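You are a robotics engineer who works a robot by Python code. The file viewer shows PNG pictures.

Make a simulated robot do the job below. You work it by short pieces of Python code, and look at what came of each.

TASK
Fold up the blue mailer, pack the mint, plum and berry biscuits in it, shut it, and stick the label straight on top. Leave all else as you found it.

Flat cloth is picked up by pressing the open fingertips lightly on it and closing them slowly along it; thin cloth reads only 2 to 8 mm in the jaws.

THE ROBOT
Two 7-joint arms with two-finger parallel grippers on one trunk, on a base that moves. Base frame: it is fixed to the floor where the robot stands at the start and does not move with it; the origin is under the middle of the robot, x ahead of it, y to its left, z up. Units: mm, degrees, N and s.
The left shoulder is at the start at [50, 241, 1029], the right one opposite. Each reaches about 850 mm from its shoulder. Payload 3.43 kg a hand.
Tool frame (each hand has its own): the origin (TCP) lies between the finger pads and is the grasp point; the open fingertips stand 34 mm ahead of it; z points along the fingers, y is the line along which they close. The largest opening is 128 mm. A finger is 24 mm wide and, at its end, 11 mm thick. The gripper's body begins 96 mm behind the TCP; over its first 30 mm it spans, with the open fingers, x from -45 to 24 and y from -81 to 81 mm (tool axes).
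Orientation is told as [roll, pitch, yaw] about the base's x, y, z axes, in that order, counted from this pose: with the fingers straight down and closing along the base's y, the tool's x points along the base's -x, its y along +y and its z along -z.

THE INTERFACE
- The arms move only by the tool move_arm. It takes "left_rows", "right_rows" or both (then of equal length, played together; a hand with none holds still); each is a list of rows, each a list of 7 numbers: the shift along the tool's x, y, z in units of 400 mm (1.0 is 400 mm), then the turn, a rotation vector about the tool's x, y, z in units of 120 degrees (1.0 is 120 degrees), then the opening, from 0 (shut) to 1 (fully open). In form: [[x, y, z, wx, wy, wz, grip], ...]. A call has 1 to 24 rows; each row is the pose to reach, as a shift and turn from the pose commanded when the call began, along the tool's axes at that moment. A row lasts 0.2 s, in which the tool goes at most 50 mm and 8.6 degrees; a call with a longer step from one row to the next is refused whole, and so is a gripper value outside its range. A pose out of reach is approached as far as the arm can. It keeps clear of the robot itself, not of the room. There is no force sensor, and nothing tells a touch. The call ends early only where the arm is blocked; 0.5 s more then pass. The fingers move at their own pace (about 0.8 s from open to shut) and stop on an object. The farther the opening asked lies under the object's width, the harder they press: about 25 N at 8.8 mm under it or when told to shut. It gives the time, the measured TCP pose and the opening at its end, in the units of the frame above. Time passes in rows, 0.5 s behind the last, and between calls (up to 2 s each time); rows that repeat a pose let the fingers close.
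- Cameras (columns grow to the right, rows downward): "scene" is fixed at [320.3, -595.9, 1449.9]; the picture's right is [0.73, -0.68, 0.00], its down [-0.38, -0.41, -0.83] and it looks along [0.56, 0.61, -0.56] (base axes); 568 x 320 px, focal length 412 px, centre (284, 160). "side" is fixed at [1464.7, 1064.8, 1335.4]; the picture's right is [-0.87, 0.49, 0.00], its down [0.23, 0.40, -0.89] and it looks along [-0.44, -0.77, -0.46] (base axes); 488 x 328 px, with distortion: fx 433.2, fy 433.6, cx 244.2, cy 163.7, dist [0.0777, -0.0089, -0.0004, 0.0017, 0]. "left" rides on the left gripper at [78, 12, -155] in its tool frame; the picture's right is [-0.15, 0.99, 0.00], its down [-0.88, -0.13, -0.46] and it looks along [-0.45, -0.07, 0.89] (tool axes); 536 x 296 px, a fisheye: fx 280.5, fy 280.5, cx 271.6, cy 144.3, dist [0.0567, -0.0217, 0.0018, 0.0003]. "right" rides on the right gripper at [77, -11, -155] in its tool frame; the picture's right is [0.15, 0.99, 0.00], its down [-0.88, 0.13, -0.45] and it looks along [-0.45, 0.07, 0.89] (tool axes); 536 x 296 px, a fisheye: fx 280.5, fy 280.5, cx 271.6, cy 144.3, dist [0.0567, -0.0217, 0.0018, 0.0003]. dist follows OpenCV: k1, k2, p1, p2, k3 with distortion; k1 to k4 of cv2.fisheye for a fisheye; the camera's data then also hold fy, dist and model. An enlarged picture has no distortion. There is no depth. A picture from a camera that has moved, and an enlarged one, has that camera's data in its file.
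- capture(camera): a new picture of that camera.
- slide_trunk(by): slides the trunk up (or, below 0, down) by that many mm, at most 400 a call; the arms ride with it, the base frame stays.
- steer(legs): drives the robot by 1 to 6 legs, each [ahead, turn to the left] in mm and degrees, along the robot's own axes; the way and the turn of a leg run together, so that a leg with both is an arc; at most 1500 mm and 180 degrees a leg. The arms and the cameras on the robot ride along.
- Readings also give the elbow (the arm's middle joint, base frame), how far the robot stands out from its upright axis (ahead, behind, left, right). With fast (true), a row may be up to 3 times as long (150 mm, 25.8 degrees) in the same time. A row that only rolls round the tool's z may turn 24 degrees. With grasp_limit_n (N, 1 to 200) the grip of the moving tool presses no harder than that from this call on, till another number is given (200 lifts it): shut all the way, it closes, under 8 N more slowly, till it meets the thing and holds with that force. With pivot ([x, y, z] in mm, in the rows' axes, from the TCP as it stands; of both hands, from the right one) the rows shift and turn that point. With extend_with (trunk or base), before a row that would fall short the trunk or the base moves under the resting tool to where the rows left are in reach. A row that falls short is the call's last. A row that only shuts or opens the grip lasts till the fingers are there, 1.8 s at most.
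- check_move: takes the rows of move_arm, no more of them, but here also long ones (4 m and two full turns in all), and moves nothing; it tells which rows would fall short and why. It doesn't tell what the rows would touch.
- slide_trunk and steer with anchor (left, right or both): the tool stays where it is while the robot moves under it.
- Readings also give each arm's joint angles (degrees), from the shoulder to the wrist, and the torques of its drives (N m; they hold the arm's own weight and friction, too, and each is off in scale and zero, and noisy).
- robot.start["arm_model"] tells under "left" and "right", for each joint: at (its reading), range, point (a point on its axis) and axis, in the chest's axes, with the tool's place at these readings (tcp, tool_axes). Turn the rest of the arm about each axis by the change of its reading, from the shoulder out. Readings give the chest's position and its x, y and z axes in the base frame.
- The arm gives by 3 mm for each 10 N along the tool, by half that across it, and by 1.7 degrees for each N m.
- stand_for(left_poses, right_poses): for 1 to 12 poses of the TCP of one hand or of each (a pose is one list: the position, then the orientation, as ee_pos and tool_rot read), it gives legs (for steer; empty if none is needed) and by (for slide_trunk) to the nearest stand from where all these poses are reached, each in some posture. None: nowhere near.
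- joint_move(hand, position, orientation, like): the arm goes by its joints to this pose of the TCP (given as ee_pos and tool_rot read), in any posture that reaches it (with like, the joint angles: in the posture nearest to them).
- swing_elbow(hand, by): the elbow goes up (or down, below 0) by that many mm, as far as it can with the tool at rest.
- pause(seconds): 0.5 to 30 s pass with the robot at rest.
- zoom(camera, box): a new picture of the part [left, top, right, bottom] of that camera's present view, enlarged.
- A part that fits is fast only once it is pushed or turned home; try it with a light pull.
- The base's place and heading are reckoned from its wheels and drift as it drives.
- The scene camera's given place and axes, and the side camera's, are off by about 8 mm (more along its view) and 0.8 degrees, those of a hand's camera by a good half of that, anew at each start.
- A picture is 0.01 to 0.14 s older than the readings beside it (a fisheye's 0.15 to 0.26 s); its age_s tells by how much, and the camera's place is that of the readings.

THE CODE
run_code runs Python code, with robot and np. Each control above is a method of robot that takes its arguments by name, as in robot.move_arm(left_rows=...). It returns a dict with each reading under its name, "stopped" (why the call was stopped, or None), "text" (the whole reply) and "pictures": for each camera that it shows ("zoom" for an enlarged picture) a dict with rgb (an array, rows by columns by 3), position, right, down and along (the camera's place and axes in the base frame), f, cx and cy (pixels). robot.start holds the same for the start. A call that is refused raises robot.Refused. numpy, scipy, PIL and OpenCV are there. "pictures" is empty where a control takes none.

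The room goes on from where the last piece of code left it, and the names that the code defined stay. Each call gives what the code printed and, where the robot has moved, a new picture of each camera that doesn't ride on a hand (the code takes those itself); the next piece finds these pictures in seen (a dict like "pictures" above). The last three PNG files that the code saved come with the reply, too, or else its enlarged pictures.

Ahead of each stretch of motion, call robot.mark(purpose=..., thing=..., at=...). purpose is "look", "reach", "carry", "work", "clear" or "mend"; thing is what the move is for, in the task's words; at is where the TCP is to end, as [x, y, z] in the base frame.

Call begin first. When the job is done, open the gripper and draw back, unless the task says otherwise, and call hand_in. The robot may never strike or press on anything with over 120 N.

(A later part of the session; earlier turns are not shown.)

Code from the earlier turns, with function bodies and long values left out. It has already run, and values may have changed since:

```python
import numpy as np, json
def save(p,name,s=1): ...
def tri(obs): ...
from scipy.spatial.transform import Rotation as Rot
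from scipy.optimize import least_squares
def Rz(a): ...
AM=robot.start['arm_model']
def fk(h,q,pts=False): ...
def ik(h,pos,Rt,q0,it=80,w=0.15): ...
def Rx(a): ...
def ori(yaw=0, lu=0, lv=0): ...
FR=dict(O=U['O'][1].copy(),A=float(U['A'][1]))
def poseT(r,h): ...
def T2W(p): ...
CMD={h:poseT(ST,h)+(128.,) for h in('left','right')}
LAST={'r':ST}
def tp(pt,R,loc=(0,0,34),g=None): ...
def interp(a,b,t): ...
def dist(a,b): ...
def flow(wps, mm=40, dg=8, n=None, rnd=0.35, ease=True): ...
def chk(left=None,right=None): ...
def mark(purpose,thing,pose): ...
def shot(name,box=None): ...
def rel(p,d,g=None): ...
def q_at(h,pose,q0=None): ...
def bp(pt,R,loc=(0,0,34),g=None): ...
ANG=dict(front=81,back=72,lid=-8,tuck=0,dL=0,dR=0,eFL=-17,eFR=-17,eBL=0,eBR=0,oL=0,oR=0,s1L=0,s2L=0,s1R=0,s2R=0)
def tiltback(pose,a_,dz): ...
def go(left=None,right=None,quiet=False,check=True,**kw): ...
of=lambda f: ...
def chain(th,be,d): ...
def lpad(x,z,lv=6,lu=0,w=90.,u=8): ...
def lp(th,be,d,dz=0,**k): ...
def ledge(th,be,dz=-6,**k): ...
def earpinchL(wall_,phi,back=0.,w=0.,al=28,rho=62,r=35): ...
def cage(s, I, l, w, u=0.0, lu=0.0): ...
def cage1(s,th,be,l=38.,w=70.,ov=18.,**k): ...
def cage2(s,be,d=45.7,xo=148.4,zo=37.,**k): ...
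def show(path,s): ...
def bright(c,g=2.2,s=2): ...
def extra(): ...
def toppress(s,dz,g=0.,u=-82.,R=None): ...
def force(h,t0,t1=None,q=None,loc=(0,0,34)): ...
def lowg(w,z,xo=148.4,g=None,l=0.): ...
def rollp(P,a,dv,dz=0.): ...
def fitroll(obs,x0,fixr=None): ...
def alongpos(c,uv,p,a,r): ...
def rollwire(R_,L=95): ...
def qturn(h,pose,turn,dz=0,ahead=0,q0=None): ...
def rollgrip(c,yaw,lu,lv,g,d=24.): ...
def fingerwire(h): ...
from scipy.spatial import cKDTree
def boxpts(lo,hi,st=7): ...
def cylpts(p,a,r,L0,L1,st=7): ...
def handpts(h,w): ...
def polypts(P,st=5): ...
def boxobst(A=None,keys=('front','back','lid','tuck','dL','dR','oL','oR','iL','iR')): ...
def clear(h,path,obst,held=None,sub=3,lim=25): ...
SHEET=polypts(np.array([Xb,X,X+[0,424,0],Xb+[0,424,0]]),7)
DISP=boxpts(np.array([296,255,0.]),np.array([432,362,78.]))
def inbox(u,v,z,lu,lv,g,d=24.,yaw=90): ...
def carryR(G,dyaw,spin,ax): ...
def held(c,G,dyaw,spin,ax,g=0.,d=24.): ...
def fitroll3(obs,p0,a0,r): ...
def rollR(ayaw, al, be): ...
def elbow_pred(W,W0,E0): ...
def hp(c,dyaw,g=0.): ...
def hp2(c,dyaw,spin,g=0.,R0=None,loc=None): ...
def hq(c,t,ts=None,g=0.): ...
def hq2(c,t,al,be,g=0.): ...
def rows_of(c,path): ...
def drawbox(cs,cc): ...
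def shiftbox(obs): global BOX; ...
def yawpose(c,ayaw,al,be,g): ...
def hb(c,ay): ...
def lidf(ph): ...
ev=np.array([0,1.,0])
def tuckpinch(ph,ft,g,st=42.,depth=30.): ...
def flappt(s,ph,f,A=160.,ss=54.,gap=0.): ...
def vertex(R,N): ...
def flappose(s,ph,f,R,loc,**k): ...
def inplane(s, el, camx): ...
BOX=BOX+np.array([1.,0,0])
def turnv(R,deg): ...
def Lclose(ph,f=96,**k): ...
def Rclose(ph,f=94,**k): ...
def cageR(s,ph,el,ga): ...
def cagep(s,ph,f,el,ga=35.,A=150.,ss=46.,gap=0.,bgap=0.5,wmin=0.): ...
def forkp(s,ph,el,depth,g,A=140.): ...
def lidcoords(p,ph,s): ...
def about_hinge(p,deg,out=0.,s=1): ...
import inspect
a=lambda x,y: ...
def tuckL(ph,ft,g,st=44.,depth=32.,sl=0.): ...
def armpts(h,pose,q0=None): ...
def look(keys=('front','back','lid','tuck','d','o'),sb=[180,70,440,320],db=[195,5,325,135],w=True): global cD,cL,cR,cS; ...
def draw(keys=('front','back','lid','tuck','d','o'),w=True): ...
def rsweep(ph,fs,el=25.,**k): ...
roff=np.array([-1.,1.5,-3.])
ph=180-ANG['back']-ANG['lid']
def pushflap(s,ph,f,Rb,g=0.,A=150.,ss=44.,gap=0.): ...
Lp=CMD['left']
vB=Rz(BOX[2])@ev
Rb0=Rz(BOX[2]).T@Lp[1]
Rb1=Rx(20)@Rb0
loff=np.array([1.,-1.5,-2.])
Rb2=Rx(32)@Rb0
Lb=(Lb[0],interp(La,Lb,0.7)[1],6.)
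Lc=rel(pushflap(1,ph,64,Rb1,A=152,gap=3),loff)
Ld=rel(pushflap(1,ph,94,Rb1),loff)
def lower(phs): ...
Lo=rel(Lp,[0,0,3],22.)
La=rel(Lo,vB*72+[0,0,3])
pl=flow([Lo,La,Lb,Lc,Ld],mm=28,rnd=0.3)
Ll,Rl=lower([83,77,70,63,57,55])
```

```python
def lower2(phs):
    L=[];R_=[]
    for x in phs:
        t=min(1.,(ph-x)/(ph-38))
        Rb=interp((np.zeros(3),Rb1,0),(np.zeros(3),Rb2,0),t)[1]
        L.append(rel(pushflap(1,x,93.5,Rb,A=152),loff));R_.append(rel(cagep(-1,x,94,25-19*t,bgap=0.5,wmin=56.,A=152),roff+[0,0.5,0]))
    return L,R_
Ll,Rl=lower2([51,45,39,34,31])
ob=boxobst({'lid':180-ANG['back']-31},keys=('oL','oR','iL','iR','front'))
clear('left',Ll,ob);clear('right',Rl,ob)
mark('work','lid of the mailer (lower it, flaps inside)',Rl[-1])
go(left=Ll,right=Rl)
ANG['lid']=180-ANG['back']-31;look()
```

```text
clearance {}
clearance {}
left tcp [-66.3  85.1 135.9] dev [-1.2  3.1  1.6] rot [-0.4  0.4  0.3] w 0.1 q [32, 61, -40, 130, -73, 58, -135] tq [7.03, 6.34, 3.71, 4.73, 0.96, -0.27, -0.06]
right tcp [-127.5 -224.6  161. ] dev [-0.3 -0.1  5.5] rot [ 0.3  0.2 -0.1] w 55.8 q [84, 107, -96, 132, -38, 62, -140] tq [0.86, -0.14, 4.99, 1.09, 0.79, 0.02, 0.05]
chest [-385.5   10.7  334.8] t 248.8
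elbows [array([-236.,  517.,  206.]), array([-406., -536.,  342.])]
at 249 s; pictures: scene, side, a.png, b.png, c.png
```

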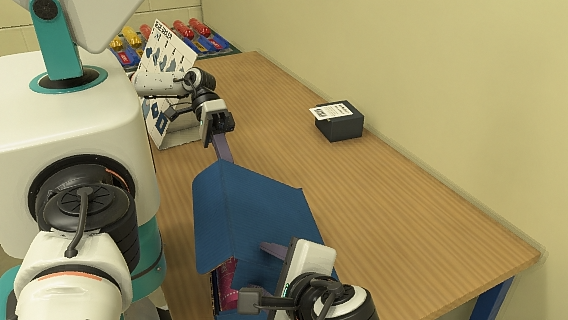

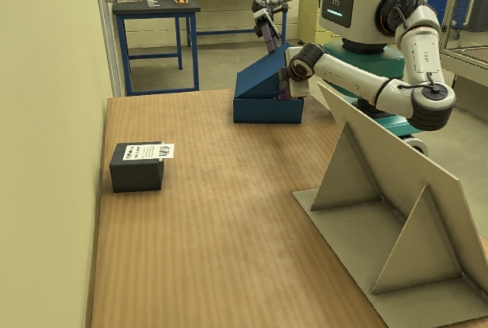

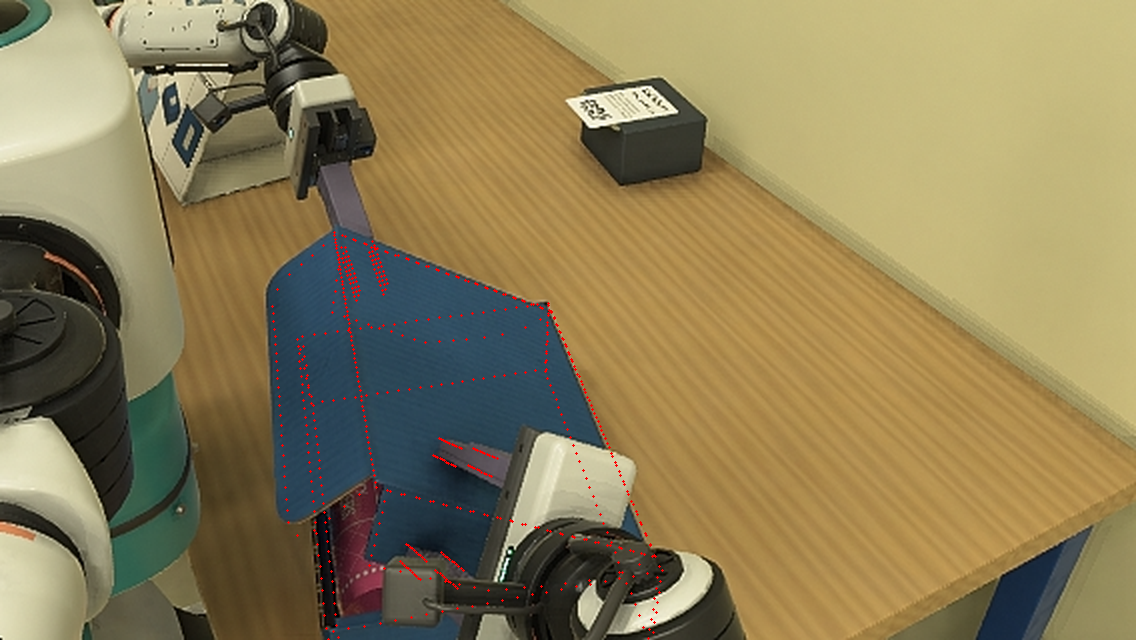

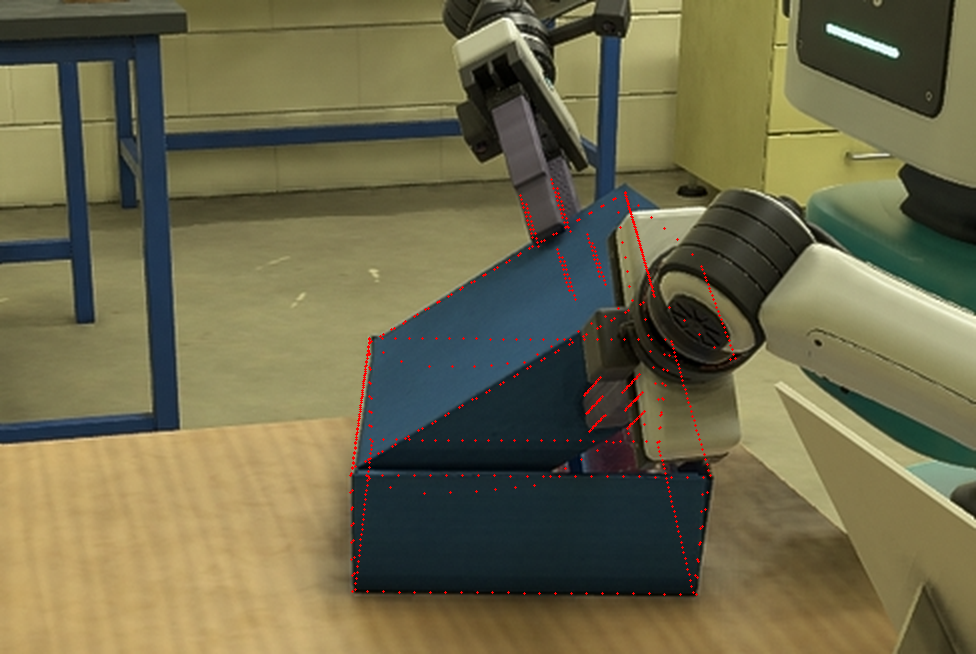

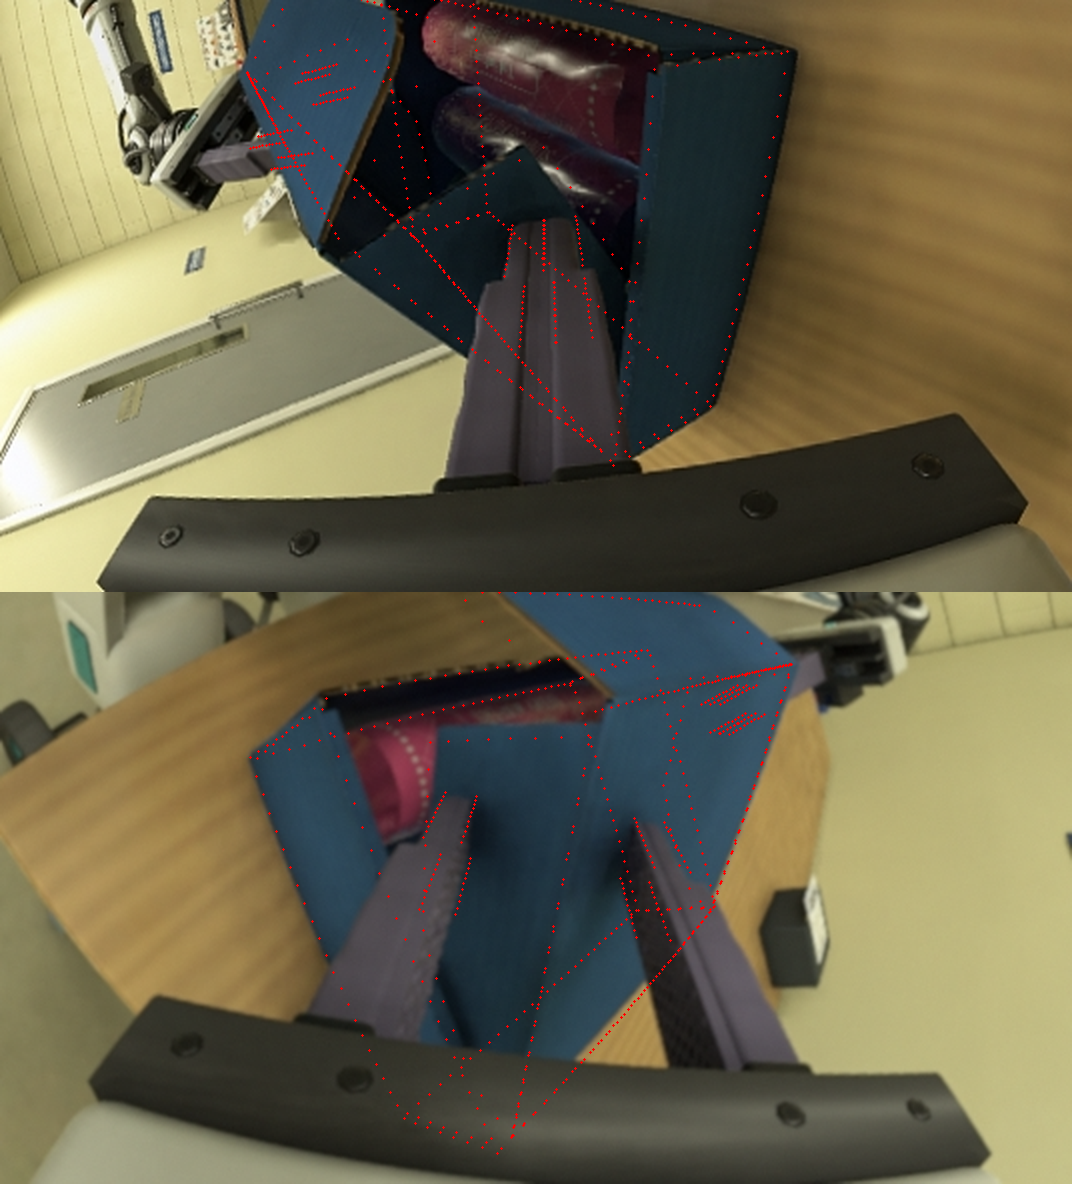

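```python
lS=shot('scene',[295,88,375,148]);lD=shot('side',[100,132,190,198])
save(lS,'/tmp/a.png',2);save(lD,'/tmp/b.png',2)
sh=shot('scene',[120,10,230,155]);save(sh,'/tmp/c.png',2)
def tuckcage(ph,ft,w,vb=0.,lam=0.,side=1,lv=0.,gf=0.,gr=0.):
    # front pad on the tuck, rear fingertip on the lid; box frame
    H,a_,n_=lidf(ph);f=np.radians(ft);t=a_*np.cos(f)+n_*np.sin(f);m=a_*np.sin(f)-n_*np.cos(f)
    l=np.radians(lam);e=np.array([np.cos(l),0,np.sin(l)]);z=np.array([np.sin(l),0,-np.cos(l)])
    # Pf=C+t*st+m*(1.5+gf); (Pf+w e-H).n=-(1.5+gr)
    st=(-(1.5+gr)-w*(e@n_)-(1.5+gf)*(m@n_))/(t@n_)
    Pf=H+a_*209.8+t*st+m*(1.5+gf)+ev*vb
    x=side*ev;R=np.column_stack([x,np.cross(z,x),z]);R=Rot.from_rotvec(np.radians(-lv)*e).as_matrix()@R
    return bp(Pf+e*w/2,R,(0,0,34-12*np.tan(np.radians(abs(lv)))*0),float(w)),st
for side in(1,-1):
  for vb in(-20,20):
    for lam in(0,4):
        p,st=tuckcage(20,106,100,vb,lam,side);print(side,vb,lam,round(st),p[0].round(),np.round(dist(CMD['right'],p)),q_at('right',p))
```

```text
1 -20 0 34 [-110. -101.  151.] [125.  89.] (array([109.,  36., -96., 136., -75.,  83.,  23.]), np.float64(0.0), 8)
1 -20 4 40 [-112. -100.  147.] [125.  88.] (array([110.,  34., -97., 139., -79.,  83.,  28.]), np.float64(0.0), 5)
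1 20 0 34 [-99. -63. 151.] [165.  89.] (array([109.,  28., -97., 130., -75.,  81.,  25.]), np.float64(0.0), 14)
1 20 4 40 [-102.  -62.  147.] [165.  88.] (array([111.,  26., -97., 132., -78.,  81.,  30.]), np.float64(0.0), 12)
-1 -20 0 34 [-110. -101.  151.] [125. 119.] (array([ 103.,   37.,  -90.,  136.,  -77.,   88., -156.]), np.float64(0.0), 8)
-1 -20 4 40 [-112. -100.  147.] [125. 121.] (array([ 107.,   35.,  -93.,  139.,  -80.,   86., -151.]), np.float64(0.0), 5)
-1 20 0 34 [-99. -63. 151.] [165. 119.] (array([ 104.,   28.,  -91.,  130.,  -77.,   86., -154.]), np.float64(0.0), 14)
-1 20 4 40 [-102.  -62.  147.] [165. 121.] (array([ 107.,   26.,  -94.,  132.,  -80.,   84., -150.]), np.float64(0.0), 12)
at 249 s; pictures: a.png, b.png, c.png
```

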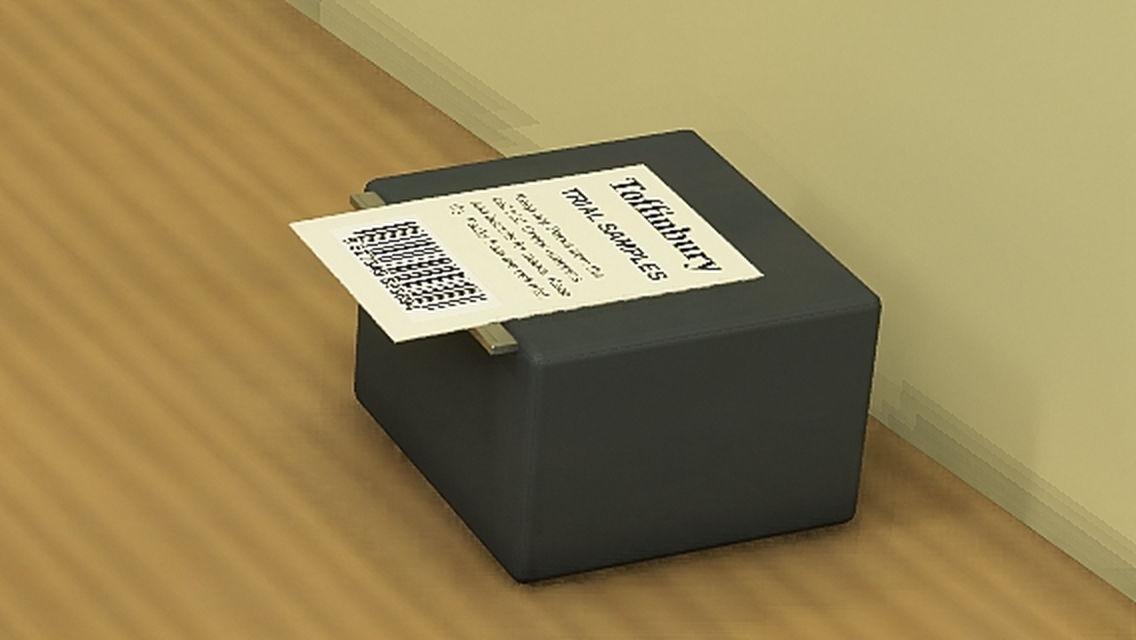

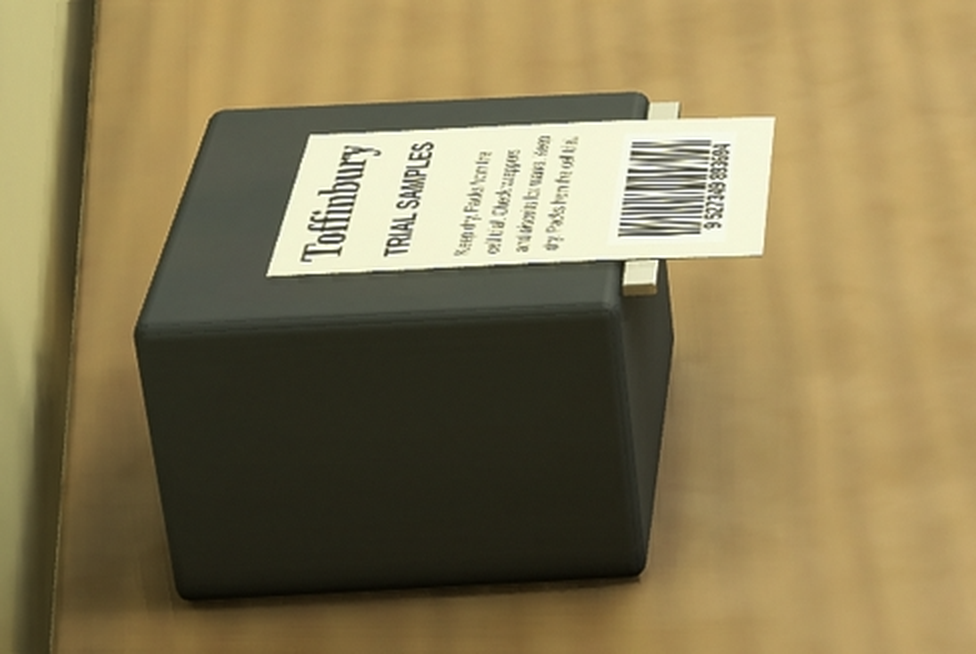

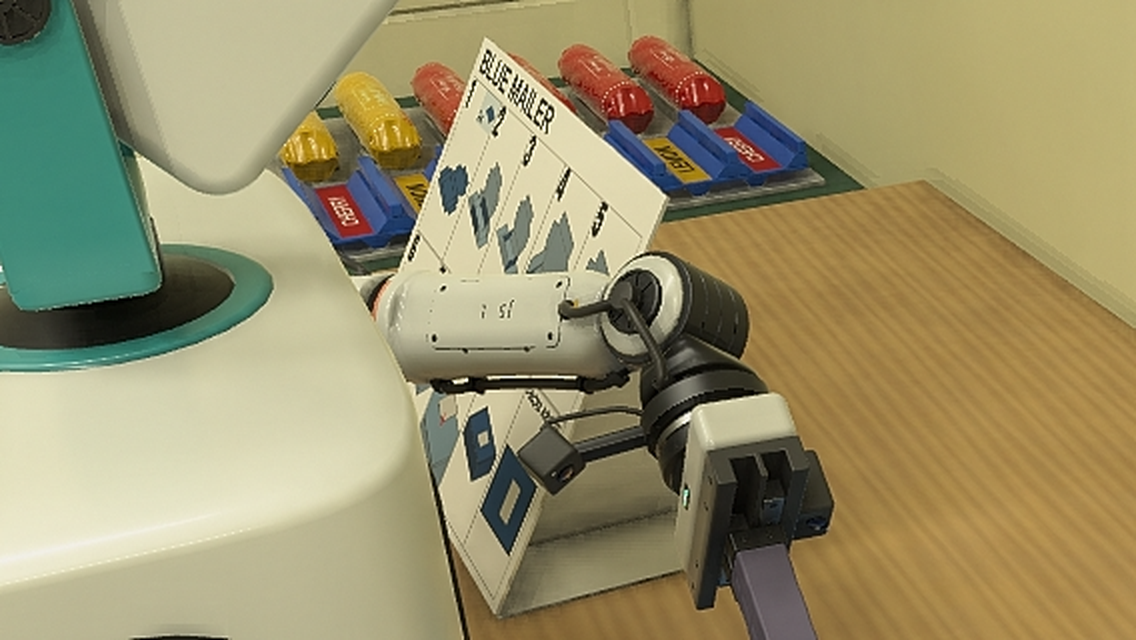

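```python
prs={'nL':((289,224),(763,255)),'nR':((394,343),(775,118)),'fL':((644,164),(268,276)),'fR':((764,275),(309,135)),'barL':((350,194),(657,285)),'barR':((492,347),(680,102))}
LB={}
for k,(s_,d_) in prs.items():
    o=tri([(lS,a(*s_)),(lD,a(*d_))]);print(k,o);LB[k]=o[0] if isinstance(o,tuple) else o
print(np.linalg.norm(LB['nL']-LB['fL']),np.linalg.norm(LB['nR']-LB['fR']),np.linalg.norm(LB['nL']-LB['nR']),np.linalg.norm(LB['fL']-LB['fR']))
ax=(LB['fL']+LB['fR']-LB['nL']-LB['nR'])/2;print(np.degrees(np.arctan2(ax[1],ax[0])),ax)
print(SHEET.min(0),SHEET.max(0),DISP.min(0),DISP.max(0))
```

```text
nL (array([303.60641183, 359.47539444,  74.13664273]), [0.3, 0.3])
nR (array([292.41863187, 284.50176304,  73.79830016]), [0.1, 0.1])
fL (array([416.18628915, 342.79305065,  74.94316978]), [0.4, 0.4])
fR (array([405.43100115, 268.08370545,  75.09496524]), [0.2, 0.2])
barL (array([329.23417884, 367.91725989,  73.98336728]), [0.6, 0.6])
barR (array([314.6735251 , 269.52046504,  74.06850272]), [0.2, 0.2])
113.81203739486598 114.2060837489694 75.80452692098633 75.47970270916811
-8.34725765664782 [112.7961233  -16.55020069   1.05159606]
[-141.76188181  460.98277766    1.        ] [  2.27364242 889.24149764 262.83927961] [296. 255.   0.] [432. 362.  78.]
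at 249 s; pictures: none, as the robot has not moved
```

```python
def labR(psi,p):
    psi=np.radians(psi);p=np.radians(p);z=np.array([np.cos(p)*np.cos(psi),np.cos(p)*np.sin(psi),-np.sin(p)]);x=np.array([np.sin(psi),-np.cos(psi),0])
    return np.column_stack([x,np.cross(z,x),z])
LN=(LB['nL']+LB['nR'])/2;LPSI=-8.3
def wp(W,R,g): return (np.array(W,float)+R[:,2]*236,R,g)
L0=CMD['left'];W0=L0[0]-L0[1][:,2]*236;print(W0.round())
Lint=wp([-25,315,215],labR(-4,16),22.)
def wint(t,dW=(0,0,0)):
    R=interp(L0,Lint,t)[1];return wp(W0+(np.array([-25,315,215])-W0)*t+dW,R,22*t)
L1=rel(L0,-L0[1][:,2]*34+[6,0,4])
pl=flow([L0,L1,wint(0.25,[4,26,26]),wint(0.5,[6,12,20]),wint(0.75,[3,4,10]),Lint],mm=45)
R0=CMD['right'];vB=Rz(BOX[2])@ev
Rh,st=tuckcage(33,70,100,15,0,1,gf=8,gr=10);print(st,Rh[0].round());Rh=rel(Rh,[6,-2,0]);Rh=(np.r_[Rh[0][:2],250.],Rh[1],100.)
R1=rel(R0,-vB*26+[6,0,26]);m=interp(R0,Rh,0.45);R2=(m[0]-vB*40+[22,0,52],m[1],80.)
pr=flow([R0,R1,R2,Rh],mm=45)
n=max(len(pl),len(pr));print(len(pl),len(pr))
pl=flow([L0,L1,wint(0.25,[4,26,26]),wint(0.5,[6,12,20]),wint(0.75,[3,4,10]),Lint],mm=45,n=n);pr=flow([R0,R1,R2,Rh],mm=45,n=n)
for x in(32,42):
    ob=boxobst({'lid':180-ANG['back']-x,'dL':88,'dR':88,'tuck':70},keys=('lid','tuck','dL','dR','oL','oR','front'));clear('left',pl[1:],{**ob,'disp':DISP,'sheet':SHEET});clear('right',pr[1:],ob)
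q=None
for p in pr: q,pp=armpts('right',p,q);print(p[0].round(),q,pp[3].round(),pp[5].round())
q=None
for p in pl: q,pp=armpts('left',p,q);print(p[0].round(),q,pp[3].round(),pp[5].round())
chk(left=pl,right=pr)
```

```text
[-51. 281. 261.]
49.17894835062812 [-119.  -62.  205.]
13 13
clearance {}
clearance {('fingers', 'lid'): (0.5, 2.3), ('fingers', 'dR'): (0.7, 1.7), ('fingers', 'tuck'): (7.2, 3.0)}
clearance {}
clearance {('fingers', 'lid'): (0.6, 3.7), ('fingers', 'dR'): (0.8, 0.7), ('fingers', 'tuck'): (0.5, 5.7)}
[-128. -242.  175.] [  86.  109.  -94.  130.  -37.   67. -140.] [-419. -530.  339.] [-134. -442.  302.]
[-125. -237.  195.] [  84.  110.  -85.  134.  -40.   66. -125.] [-424. -528.  346.] [-141. -425.  336.]
[-121. -226.  208.] [  81.  109.  -75.  138.  -43.   64. -110.] [-418. -530.  353.] [-147. -400.  366.]
[-117. -215.  222.] [ 77. 106. -64. 141. -46.  64. -94.] [-401. -533.  359.] [-150. -373.  393.]
[-114. -203.  234.] [ 73. 101. -52. 143. -51.  67. -75.] [-375. -538.  359.] [-152. -345.  418.]
[-112. -188.  243.] [ 73.  91. -43. 144. -57.  74. -55.] [-325. -541.  346.] [-154. -313.  441.]
[-111. -171.  248.] [ 87.  79. -52. 144. -61.  82. -35.] [-262. -532.  343.] [-150. -277.  456.]
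[-111. -153.  250.] [105.  70. -68. 144. -63.  83. -21.] [-220. -516.  374.] [-152. -238.  467.]
[-111. -133.  250.] [115.  60. -78. 141. -63.  83.  -8.] [-183. -490.  411.] [-143. -199.  476.]
[-112. -112.  250.] [120.  50. -83. 138. -62.  84.   3.] [-152. -456.  444.] [-139. -158.  482.]
[-113.  -92.  250.] [122.  41. -87. 133. -60.  85.  11.] [-128. -419.  467.] [-125. -119.  482.]
[-113.  -72.  250.] [124.  32. -90. 128. -57.  86.  18.] [-110. -379.  488.] [-118.  -78.  481.]
[-113.  -64.  250.] [125.  29. -91. 125. -56.  86.  20.] [-106. -364.  496.] [-112.  -64.  485.]
[-59. 103. 150.] [  26.   58.  -29.  129.  -72.   66. -135.] [-243.  509.  187.] [-46. 299. 273.]
[-28. 114. 158.] [  23.   58.  -23.  128.  -75.   64. -131.] [-250.  510.  185.] [-43. 315. 281.]
[  3. 118. 160.] [  23.   59.  -24.  128.  -80.   57. -126.] [-252.  513.  188.] [-44. 315. 278.]
[ 33. 124. 161.] [  25.   61.  -28.  127.  -85.   49. -120.] [-251.  518.  199.] [-40. 316. 271.]
[ 63. 133. 161.] [  30.   64.  -34.  127.  -92.   40. -112.] [-247.  525.  217.] [-39. 315. 274.]
[ 92. 144. 161.] [  34.   66.  -41.  126. -103.   34.  -99.] [-244.  529.  229.] [-37. 315. 264.]
[118. 159. 160.] [  31.   64.  -38.  125. -117.   33.  -87.] [-245.  525.  217.] [-33. 315. 258.]
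[140. 180. 158.] [  20.   55.  -25.  125. -127.   40.  -83.] [-254.  501.  167.] [-35. 310. 247.]
[160. 203. 157.] [  14.   43.  -14.  124. -136.   48.  -85.] [-260.  459.  116.] [-32. 310. 243.]
[176. 229. 155.] [  10.   33.   -7.  123. -144.   53.  -87.] [-269.  418.   81.] [-31. 311. 230.]
[187. 258. 153.] [   9.   24.   -1.  122. -152.   55.  -89.] [-270.  377.   58.] [-29. 315. 226.]
[197. 287. 151.] [   8.   16.    3.  121. -160.   56.  -90.] [-273.  338.   43.] [-28. 313. 214.]
[201. 299. 150.] [   9.   13.    5.  120. -163.   55.  -91.] [-268.  323.   40.] [-23. 315. 215.]
13 rows: every row is in reach
at 249 s; pictures: scene, side
```

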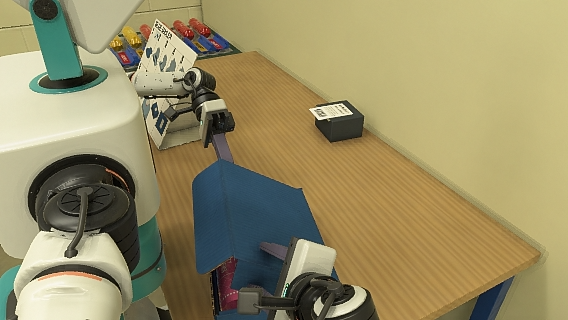

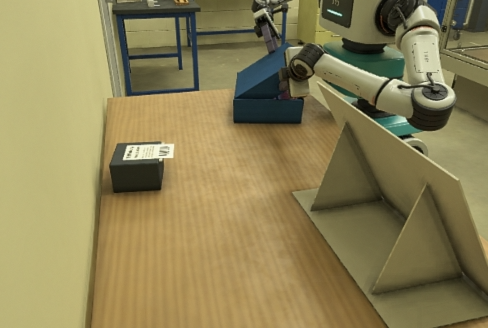

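```python
def postures(h,pose,chest=None,head=0.,N=120,seed=0):
    r=LAST['r'];cp=(np.array(r['chest position'])-FR['O'])@Rz(FR['A']);Rc=Rz(FR['A']).T@np.array(r['chest axes']).T
    if chest is not None: cp=np.array(chest,float);Rc=Rz(head)
    rg=np.array(robot.start['arm_model'][h]['range']);rs=np.random.RandomState(seed);out=[]
    for i in range(N):
        q,e,m=ik(h,(pose[0]-cp)@Rc,Rc.T@pose[1],rg[:,0]+(rg[:,1]-rg[:,0])*rs.uniform(.08,.92,7))
        if e<1:
            pp=fk(h,q,True)[3]@Rc.T+cp;out.append((q,pp,m))
    return out
Lg=tp(LN+Rz(LPSI)@[19,0,0],labR(LPSI,8),(0,0,34),22.)
S=postures('left',Lg,N=70);Ts=cKDTree(SHEET)
for q,pp,m_ in sorted(S,key=lambda s:(np.sign(s[0][5]),s[1][3][2])):
    L=np.vstack([np.linspace(pp[1],pp[3],10),np.linspace(pp[3],pp[5],16)]);print(q.round().astype(int),pp[3].round(),round(m_),Ts.query(L)[0].min().round())
```

```text
[ 16   4  15  90  45 -34  47] [-230.  281.   44.] 27 139.0
[ 16   5  15  90  45 -34  47] [-230.  281.   44.] 28 139.0
[ 16   5  15  90  45 -34  47] [-231.  282.   44.] 28 139.0
[ 16   4  16  90  45 -35  46] [-229.  276.   44.] 27 140.0
[ 16   7  13  90  45 -33  50] [-233.  291.   44.] 30 135.0
[ 16   7  12  90  45 -32  50] [-234.  293.   44.] 30 135.0
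[ 15   8  11  90  45 -31  52] [-235.  298.   44.] 31 133.0
[ 15   8  11  90  45 -31  52] [-235.  299.   44.] 31 133.0
[ 15   9  10  90  44 -31  53] [-236.  303.   45.] 32 131.0
[ 15   9  10  90  44 -31  54] [-236.  304.   45.] 32 130.0
[ 15  10  10  90  44 -30  54] [-236.  306.   45.] 33 130.0
[ 15  10   9  90  44 -30  55] [-237.  309.   46.] 33 129.0
[ 15  11   9  90  44 -30  56] [-237.  311.   46.] 34 128.0
[ 15  12   7  90  43 -28  58] [-239.  319.   47.] 35 124.0
[ 14  17   2  90  41 -25  66] [-242.  343.   53.] 40 113.0
[ 15  24  -6  90  33 -20  82] [-244.  378.   66.] 47 96.0
[ 15  30 -12  90  24 -18  98] [-243.  403.   79.] 53 83.0
[ 16  30 -12  90  24 -17  98] [-243.  403.   80.] 53 83.0
[ 16  32 -14  90  20 -17 105] [-242.  411.   85.] 54 79.0
[ 16  32 -15  90  19 -17 106] [-242.  413.   86.] 54 78.0
[ 17  35 -18  90  14 -16 114] [-241.  422.   93.] 54 73.0
[ 17  35 -19  90  11 -16 117] [-240.  426.   96.] 54 71.0
[ 17  36 -19  90  11 -16 118] [-240.  427.   96.] 54 71.0
[ 34 -23  53  90  37 -57  11] [-160.  145.  101.] 0 157.0
[  67   57 -100   90  -45  -34 -139] [-166.  502.  259.] 33 36.0
[  67   57 -100   90  -45  -34 -139] [-166.  502.  260.] 33 36.0
[  67   57 -100   90  -45  -34 -139] [-166.  502.  260.] 33 36.0
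[  68   57 -101   90  -45  -35 -139] [-165.  501.  262.] 33 36.0
[  68   57 -102   90  -45  -35 -138] [-164.  501.  263.] 34 36.0
[  69   57 -103   90  -45  -35 -138] [-163.  501.  265.] 34 37.0
[  70   57 -104   90  -45  -36 -137] [-162.  501.  267.] 35 37.0
[  71   57 -106   90  -45  -36 -136] [-160.  500.  270.] 36 37.0
[  14   16    3   90 -138   26 -116] [-241.  336.   51.] 26 116.0
[  14   16    3   90 -138   26 -116] [-241.  337.   51.] 26 116.0
[  14   16    3   90 -139   26 -116] [-242.  337.   51.] 25 116.0
[  14   16    3   90 -139   26 -115] [-242.  338.   51.] 25 116.0
[  14   16    3   90 -139   26 -115] [-242.  339.   52.] 25 115.0
[  14   16    3   90 -139   26 -115] [-242.  340.   52.] 25 115.0
[  14   16    3   90 -139   25 -115] [-242.  340.   52.] 25 115.0
[  14   17    2   90 -139   25 -114] [-242.  341.   52.] 25 114.0
[  14   17    2   90 -139   25 -114] [-242.  342.   52.] 25 114.0
[  14   18    1   90 -140   25 -113] [-242.  345.   53.] 24 112.0
[ 43  56 -66  90 139  25  20] [-199.  497.  201.] 25 39.0
[ 44  56 -68  90 139  26  22] [-197.  498.  205.] 25 38.0
[ 45  56 -68  90 139  26  22] [-197.  498.  205.] 25 38.0
[ 45  56 -68  90 139  26  22] [-196.  498.  206.] 25 38.0
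[ 46  56 -71  90 138  26  24] [-194.  499.  210.] 26 38.0
[ 49  57 -74  90 137  27  26] [-191.  500.  217.] 27 37.0
[ 49  57 -74  90 137  27  26] [-191.  500.  217.] 27 37.0
[ 49  57 -75  90 137  28  27] [-190.  500.  218.] 27 37.0
[ 51  57 -78  90 137  28  29] [-188.  501.  223.] 27 37.0
[ 53  57 -80  90 136  29  30] [-185.  502.  227.] 28 37.0
[ 58  58 -87  90 136  31  34] [-179.  502.  238.] 28 36.0
at 249 s; pictures: none, as the robot has not moved
```

```python
def chestT(chest=None,head=0.):
    if chest is not None: return np.array(chest,float),Rz(head)
    r=LAST['r'];return (np.array(r['chest position'])-FR['O'])@Rz(FR['A']),Rz(FR['A']).T@np.array(r['chest axes']).T
def ikq3(h,pose,q0,q3,chest=None,head=0.):
    cp,Rc=chestT(chest,head);pos=(pose[0]-cp)@Rc;Rt=Rc.T@pose[1];idx=[0,1,3,4,5,6];rg=np.array(AM[h]['range'])
    def f(x):
        q=np.zeros(7);q[idx]=x;q[2]=q3;p,R=fk(h,q);return np.r_[pos-p,300*Rot.from_matrix(Rt@R.T).as_rotvec()]
    s=least_squares(f,np.clip(np.array(q0,float),rg[:,0]+.1,rg[:,1]-.1)[idx],bounds=(rg[idx,0],rg[idx,1]));q=np.zeros(7);q[idx]=s.x;q[2]=q3
    return q,np.abs(s.fun).max(),fk(h,q,True)[3]@Rc.T+cp
def armline(pp): return np.vstack([np.linspace(pp[1],pp[3],12),np.linspace(pp[3],pp[5],20)])
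for ch,psi in((None,LPSI),(None,0),(None,5),((-485,11,335),LPSI),((-515,11,335),LPSI)):
    Lg=tp(LN+Rz(LPSI)@[19,0,0],labR(psi,8),(0,0,34),22.);q=[67,57,-100,90,-45,-34,-139];print(ch,psi)
    for q3 in(-100,-115,-130,-142):
        q,e,pp=ikq3('left',Lg,q,q3,ch);print('  ',q.round().astype(int),round(e,1),pp[3].round(),Ts.query(armline(pp))[0].min().round())
```

```text
None -8.3
   [  67   57 -100   90  -45  -35 -139] 0.0 [-166.  502.  260.] 36.0
   [  78   56 -115   90  -45  -39 -132] 0.0 [-150.  496.  286.] 38.0
   [  87   52 -130   90  -44  -44 -124] 0.0 [-131.  485.  313.] 41.0
   [  94   47 -142   90  -42  -49 -117] 0.0 [-114.  470.  336.] 48.0
None 0
   [  67   54 -100   93  -33  -46 -150] 0.0 [-153.  490.  254.] 52.0
   [  78   52 -115   93  -32  -50 -142] 0.0 [-135.  484.  282.] 55.0
   [  87   48 -130   93  -30  -54 -133] 0.0 [-116.  471.  312.] 60.0
   [  95   43 -142   93  -27  -57 -125] 0.0 [-98. 452. 338.] 68.0
None 5
   [  67   51 -100   93  -28  -53 -153] 0.0 [-142.  480.  250.] 60.0
   [  78   49 -115   93  -26  -57 -145] 0.0 [-124.  473.  280.] 63.0
   [  87   45 -130   93  -23  -60 -136] 0.0 [-104.  459.  312.] 70.0
   [  94   39 -142   93  -20  -63 -128] 0.0 [-86. 438. 338.] 80.0
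(-485, 11, 335) -8.3
   [  70   41 -100   61  -56  -23 -123] 0.0 [-203.  439.  249.] 69.0
   [  78   39 -115   61  -53  -28 -114] 0.0 [-190.  433.  273.] 72.0
   [  84   36 -130   61  -49  -33 -106] 0.0 [-176.  420.  297.] 78.0
   [  89   32 -142   61  -45  -37 -100] 0.0 [-165.  404.  314.] 85.0
(-515, 11, 335) -8.3
   [  71   34 -100   48  -67  -19 -109] 0.0 [-213.  409.  243.] 83.0
   [  77   32 -115   48  -61  -24 -103] 0.0 [-203.  403.  264.] 86.0
   [  82   30 -130   48  -55  -29  -96] 0.0 [-192.  392.  283.] 91.0
   [  85   26 -142   48  -50  -32  -91] 0.0 [-184.  379.  297.] 96.0
at 249 s; pictures: none, as the robot has not moved
```

```python
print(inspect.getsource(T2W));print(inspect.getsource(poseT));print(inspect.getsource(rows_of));print(FR)
def W6(p):
    Rw=Rz(FR['A'])@p[1];e=Rot.from_matrix(Rw@R0_base.T).as_euler('xyz',degrees=True)
    return [round(float(x),2) for x in np.r_[T2W(p[0]),e]]
R0_base=np.diag([-1.,1,-1])
print(W6(poseT(LAST['r'],'left')),LAST['r']['left_ee_pos'],LAST['r']['left_tool_rot'])
def labplace(dpsi=0.,p=9.,dz=0.,du=0.,dv=0.):
    Rl=labR(0,p);far=np.array([57.+du,dv,80.5+dz]);tip=far-Rl[:,2]*95
    return bp(tip,Rl@Rot.from_rotvec([0,-np.radians(dpsi),0]).as_matrix(),(0,0,34),0.)
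for d in(0,8,-10):
    Lg=tp(LN+Rz(LPSI)@[19,0,0],labR(LPSI+d,8),(0,0,34),22.)
    print(d,robot.stand_for(left_poses=[W6(Lg),W6(labplace(d))],right_poses=[W6(tuckcage(20,106,100,0,0,1)[0]),W6(bp([40,0,80],ori(90,-20,0),g=0))])['text'])
    print(d,robot.stand_for(left_poses=[W6(labplace(d))],right_poses=[W6(bp([40,0,80],ori(90,-20,0),g=0))])['text'])
```

```text
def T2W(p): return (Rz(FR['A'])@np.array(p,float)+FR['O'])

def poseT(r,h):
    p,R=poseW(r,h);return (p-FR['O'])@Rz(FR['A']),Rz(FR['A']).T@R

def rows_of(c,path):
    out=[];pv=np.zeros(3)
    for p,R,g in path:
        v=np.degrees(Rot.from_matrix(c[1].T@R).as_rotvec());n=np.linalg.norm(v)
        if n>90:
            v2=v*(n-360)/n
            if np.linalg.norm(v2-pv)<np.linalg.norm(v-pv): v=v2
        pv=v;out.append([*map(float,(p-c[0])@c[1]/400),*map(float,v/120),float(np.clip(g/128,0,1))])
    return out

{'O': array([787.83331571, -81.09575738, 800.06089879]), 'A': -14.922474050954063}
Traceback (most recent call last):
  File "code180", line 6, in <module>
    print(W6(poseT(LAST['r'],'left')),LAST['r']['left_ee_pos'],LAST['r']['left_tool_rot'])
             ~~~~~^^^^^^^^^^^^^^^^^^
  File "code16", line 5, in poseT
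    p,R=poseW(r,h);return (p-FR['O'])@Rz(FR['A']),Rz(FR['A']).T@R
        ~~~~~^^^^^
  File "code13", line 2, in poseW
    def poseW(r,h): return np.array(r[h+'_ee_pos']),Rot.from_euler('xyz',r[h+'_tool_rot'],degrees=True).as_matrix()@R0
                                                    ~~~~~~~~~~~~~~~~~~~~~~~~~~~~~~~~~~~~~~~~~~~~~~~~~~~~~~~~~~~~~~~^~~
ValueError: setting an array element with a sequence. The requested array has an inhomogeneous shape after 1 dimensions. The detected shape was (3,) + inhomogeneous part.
at 249 s; pictures: none, as the robot has not moved
```

```python
R0=np.diag([-1.,1,-1])
import types,dis
used={}
for k,v in list(globals().items()):
    if isinstance(v,types.FunctionType) and v.__globals__ is globals():
        cs=[v.__code__]
        while cs:
            c=cs.pop();cs+=[x for x in c.co_consts if isinstance(x,types.CodeType)]
            for i in dis.get_instructions(c):
                if i.opname=='LOAD_GLOBAL' and i.argval in globals() and not callable(globals()[i.argval]) and not isinstance(globals()[i.argval],types.ModuleType): used.setdefault(i.argval,set()).add(k)
print({k:sorted(v)[:5] for k,v in used.items()})
print(W6(poseT(LAST['r'],'left')),LAST['r']['left_ee_pos'],LAST['r']['left_tool_rot'])
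def labplace(dpsi=0.,p=9.,dz=0.,du=0.,dv=0.):
    Rl=labR(0,p);far=np.array([57.+du,dv,80.5+dz]);tip=far-Rl[:,2]*95
    return bp(tip,Rl@Rot.from_rotvec([0,-np.radians(dpsi),0]).as_matrix(),(0,0,34),0.)
for d in(0,8,-10):
    Lg=tp(LN+Rz(LPSI)@[19,0,0],labR(LPSI+d,8),(0,0,34),22.)
    print(d,labplace(d)[1][:,2].round(2),robot.stand_for(left_poses=[W6(Lg),W6(labplace(d))],right_poses=[W6(tuckcage(20,106,100,0,0,1)[0]),W6(bp([40,0,80],ori(90,-20,0),g=0))])['text'])
    print(d,robot.stand_for(left_poses=[W6(labplace(d))],right_poses=[W6(bp([40,0,80],ori(90,-20,0),g=0))])['text'])
```

```text
{'robot': ['chk', 'go', 'mark', 'mosaic', 'postures'], 'cams': ['res', 'res2', 'unpack'], 'fixed': ['unpack'], 'names': ['unpack'], 'obs': ['res'], 'A0': ['T2W0', 'W02T', 'camT'], 'O0': ['T2W0', 'W02T'], 'CP': ['camT'], 'dW': ['sym'], 'rW': ['sym2'], 'AM': ['fk', 'ik', 'ikq3'], 'R0': ['ori', 'poseW'], 'TH': ['sil'], 'views': ['res2'], 'tipobs': ['res2'], 'p1L': ['res2'], 'R1L': ['res2'], 'p1R': ['res2'], 'R1R': ['res2'], 'TZ': ['res2'], 'fx': ['res2'], 'FR': ['T2W', 'W6', '_st', 'armpts', 'chestT'], 'LAST': ['_st', 'armpts', 'chestT', 'elbows', 'extra'], 'CMD': ['_st', 'chk', 'go', 'status', 'sync'], 'U': ['fixT', 'handT'], 'RW': ['farc'], 'BOX': ['B2T', 'T2B', 'about_hinge', 'boxobst', 'bp'], 'ANG': ['fitang', 'lidf', 'panels'], 'Rp': ['hp', 'hp2'], 'locP': ['hp', 'hp2', 'hq2'], 'STD': ['extra'], 'S': ['elbow_pred'], 'aP': ['hp2'], 'dP': ['hq', 'hq2'], 'SP': ['hq'], 'locB': ['hb'], 'ev': ['about_hinge', 'cageR', 'flappt', 'forkp', 'inplane'], 'a_': ['inplane'], 'n_': ['inplane'], 'RL': ['Lclose'], 'PH': ['Lclose', 'Rclose'], 'VL': ['Lclose'], 'RR': ['Rclose'], 'VR': ['Rclose'], 'cS': ['draw'], 'cD': ['draw'], 'cL': ['draw'], 'cR': ['draw'], 'ph': ['lower', 'lower2'], 'Rb1': ['lower',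 'lower2'], 'Rb2': ['lower', 'lower2'], 'loff': ['lower', 'lower2'], 'roff': ['lower', 'lower2'], 'L0': ['wint'], 'Lint': ['wint'], 'W0': ['wint'], 'R0_base': ['W6']}
[745.7, 18.2, 936.0, -57.9, 1.5, -18.0] [745.7, 18.2, 936.0] [-57.9, 1.5, -18.0]
0 [ 0.95 -0.27 -0.16] legs: [[0.0, -26.6], [-167.7, 0.0], [0.0, 11.6]]
by: -200.0
0 legs: [[-150.0, 0.0]]
by: -200.0
8 [ 0.98 -0.13 -0.15] legs: [[-150.0, 0.0], [0.0, -15.0]]
by: -200.0
8 legs: [[-225.0, 0.0], [0.0, 15.0]]
by: 0.0
-10 [ 0.89 -0.43 -0.15] legs: [[0.0, -45.0], [-212.1, 0.0], [0.0, 30.0]]
by: -200.0
-10 legs: [[0.0, -26.6], [-167.7, 0.0], [0.0, 26.6]]
by: 0.0
at 249 s; pictures: scene, side
```

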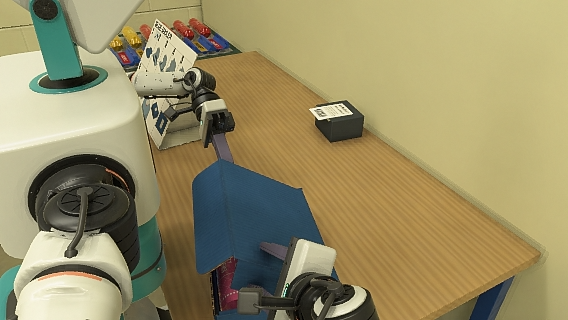

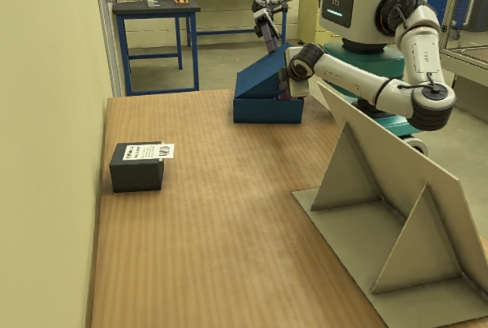

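```python
BK=120.
Rc0=CMD['right'];Lc0=CMD['left']
Rh,st=tuckcage(33,70,100,-10,0,1,gf=8,gr=10);Rh=(np.r_[Rh[0][:2]+[4+BK,0],262.],Rh[1],100.)
Ra=rel(Rc0,-vB*44+[12,0,30]);m=interp(Rc0,Rh,0.35);Rb=(m[0]-vB*62+[22,0,66],m[1],74.)
pr=flow([Rc0,Ra,Rb,Rh],mm=45)
La=rel(Lc0,-Lc0[1][:,2]*60+[30,0,6]);pl=flow([Lc0,La],mm=20)
for x in(32,42):
    ob=boxobst({'lid':180-ANG['back']-x,'dL':88,'dR':88,'tuck':70},keys=('lid','tuck','dL','dR','oL','oR','front'));clear('left',pl[1:],{**ob,'sheet':SHEET});clear('right',pr[1:],ob)
    clear('right',[Rh,rel(Rh,[-BK,0,0])],ob,sub=10);clear('left',[La,rel(La,[-BK,0,0])],ob,sub=10)
q=None
for p in pr: q,pp=armpts('right',p,q);print(p[0].round(),q,pp[3].round(),pp[5].round())
q,pp=armpts('left',La);print(q,pp[3].round(),Ts.query(armline(pp))[0].min().round())
chk(left=pl,right=pr)
```

```text
clearance {('fingers', 'dL'): (19.0, 0.0)}
clearance {('fingers', 'lid'): (24.5, 0.7), ('fingers', 'dR'): (24.5, 0.7)}
clearance {}
clearance {}
clearance {('fingers', 'dL'): (18.0, 0.0)}
clearance {('fingers', 'lid'): (7.7, 2.7), ('fingers', 'dR'): (7.8, 2.7)}
clearance {('fingers', 'lid'): (9.7, 0.4), ('fingers', 'tuck'): (9.7, 0.4)}
clearance {}
[-127. -246.  171.] [  86.  109.  -95.  129.  -37.   68. -141.] [-419. -530.  339.] [-133. -447.  297.]
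[-118. -260.  199.] [  86.  110.  -87.  129.  -37.   71. -130.] [-424. -528.  342.] [-134. -450.  335.]
[-105. -253.  218.] [  83.  108.  -76.  131.  -40.   70. -116.] [-413. -531.  349.] [-131. -431.  373.]
[ -93. -245.  237.] [  78.  104.  -64.  132.  -44.   70. -100.] [-392. -536.  355.] [-124. -407.  404.]
[ -81. -232.  249.] [ 74.  98. -52. 133. -50.  72. -82.] [-360. -540.  354.] [-120. -378.  435.]
[ -70. -216.  256.] [ 75.  88. -48. 134. -57.  78. -63.] [-309. -540.  341.] [-110. -341.  447.]
[ -59. -197.  259.] [ 90.  78. -59. 133. -63.  84. -47.] [-256. -530.  345.] [ -99. -304.  465.]
[ -48. -177.  260.] [105.  70. -74. 131. -65.  85. -34.] [-219. -516.  372.] [ -86. -266.  476.]
[ -38. -156.  260.] [113.  60. -83. 128. -66.  86. -23.] [-179. -490.  404.] [ -71. -220.  483.]
[ -27. -136.  261.] [118.  51. -89. 123. -66.  87. -14.] [-151. -459.  434.] [ -54. -181.  490.]
[ -17. -115.  261.] [121.  42. -93. 117. -64.  88.  -7.] [-127. -424.  459.] [ -36. -140.  497.]
[ -6. -94. 262.] [123.  33. -97. 109. -62.  90.  -2.] [-108. -383.  480.] [-12. -99. 500.]
[ -2. -86. 262.] [123.  30. -99. 106. -60.  91.  -1.] [-101. -369.  484.] [  0. -86. 494.]
[  29.   58.  -23.  122.  -67.   73. -137.] [-235.  510.  194.] 107.0
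13 rows: every row is in reach
at 249 s; pictures: scene, side
```

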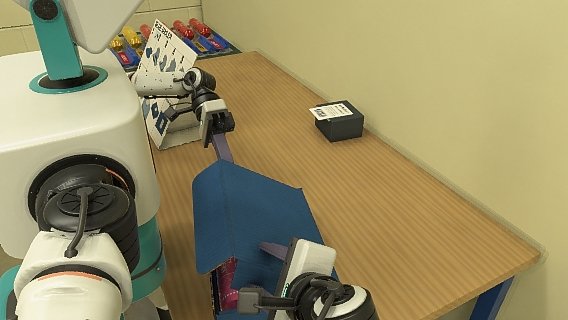

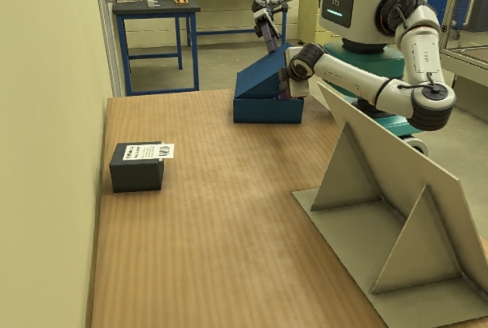

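```python
mark('reach','lid and tuck of the mailer',Rh)
go(left=pl,right=pr)
ANG['lid']=180-ANG['back']-33;ANG['dL']=ANG['dR']=88.;look()
```

```text
left tcp [-30.2 139.9 174.5] dev [1.3 7.4 1.9] rot [-2.6  0.3  0.4] w 0.1 q [33, 65, -32, 121, -58, 66, -145] tq [6.42, 3.66, 3.4, 9.45, 1.31, -0.44, -0.19]
right tcp [ -3.2 -94.  264.7] dev [-1.1 -8.   2.7] rot [-1.4  0.1  1.8] w 102.4 q [108, 30, -80, 106, -69, 105, 4] tq [12.48, -6.62, 10.15, -3.45, 0.38, -5.37, 1.31]
chest [-387.1   11.   334.1] t 252.2
elbows [array([-240.,  531.,  227.]), array([ -72., -371.,  426.])]
at 252 s; pictures: scene, side, a.png, b.png, c.png
```

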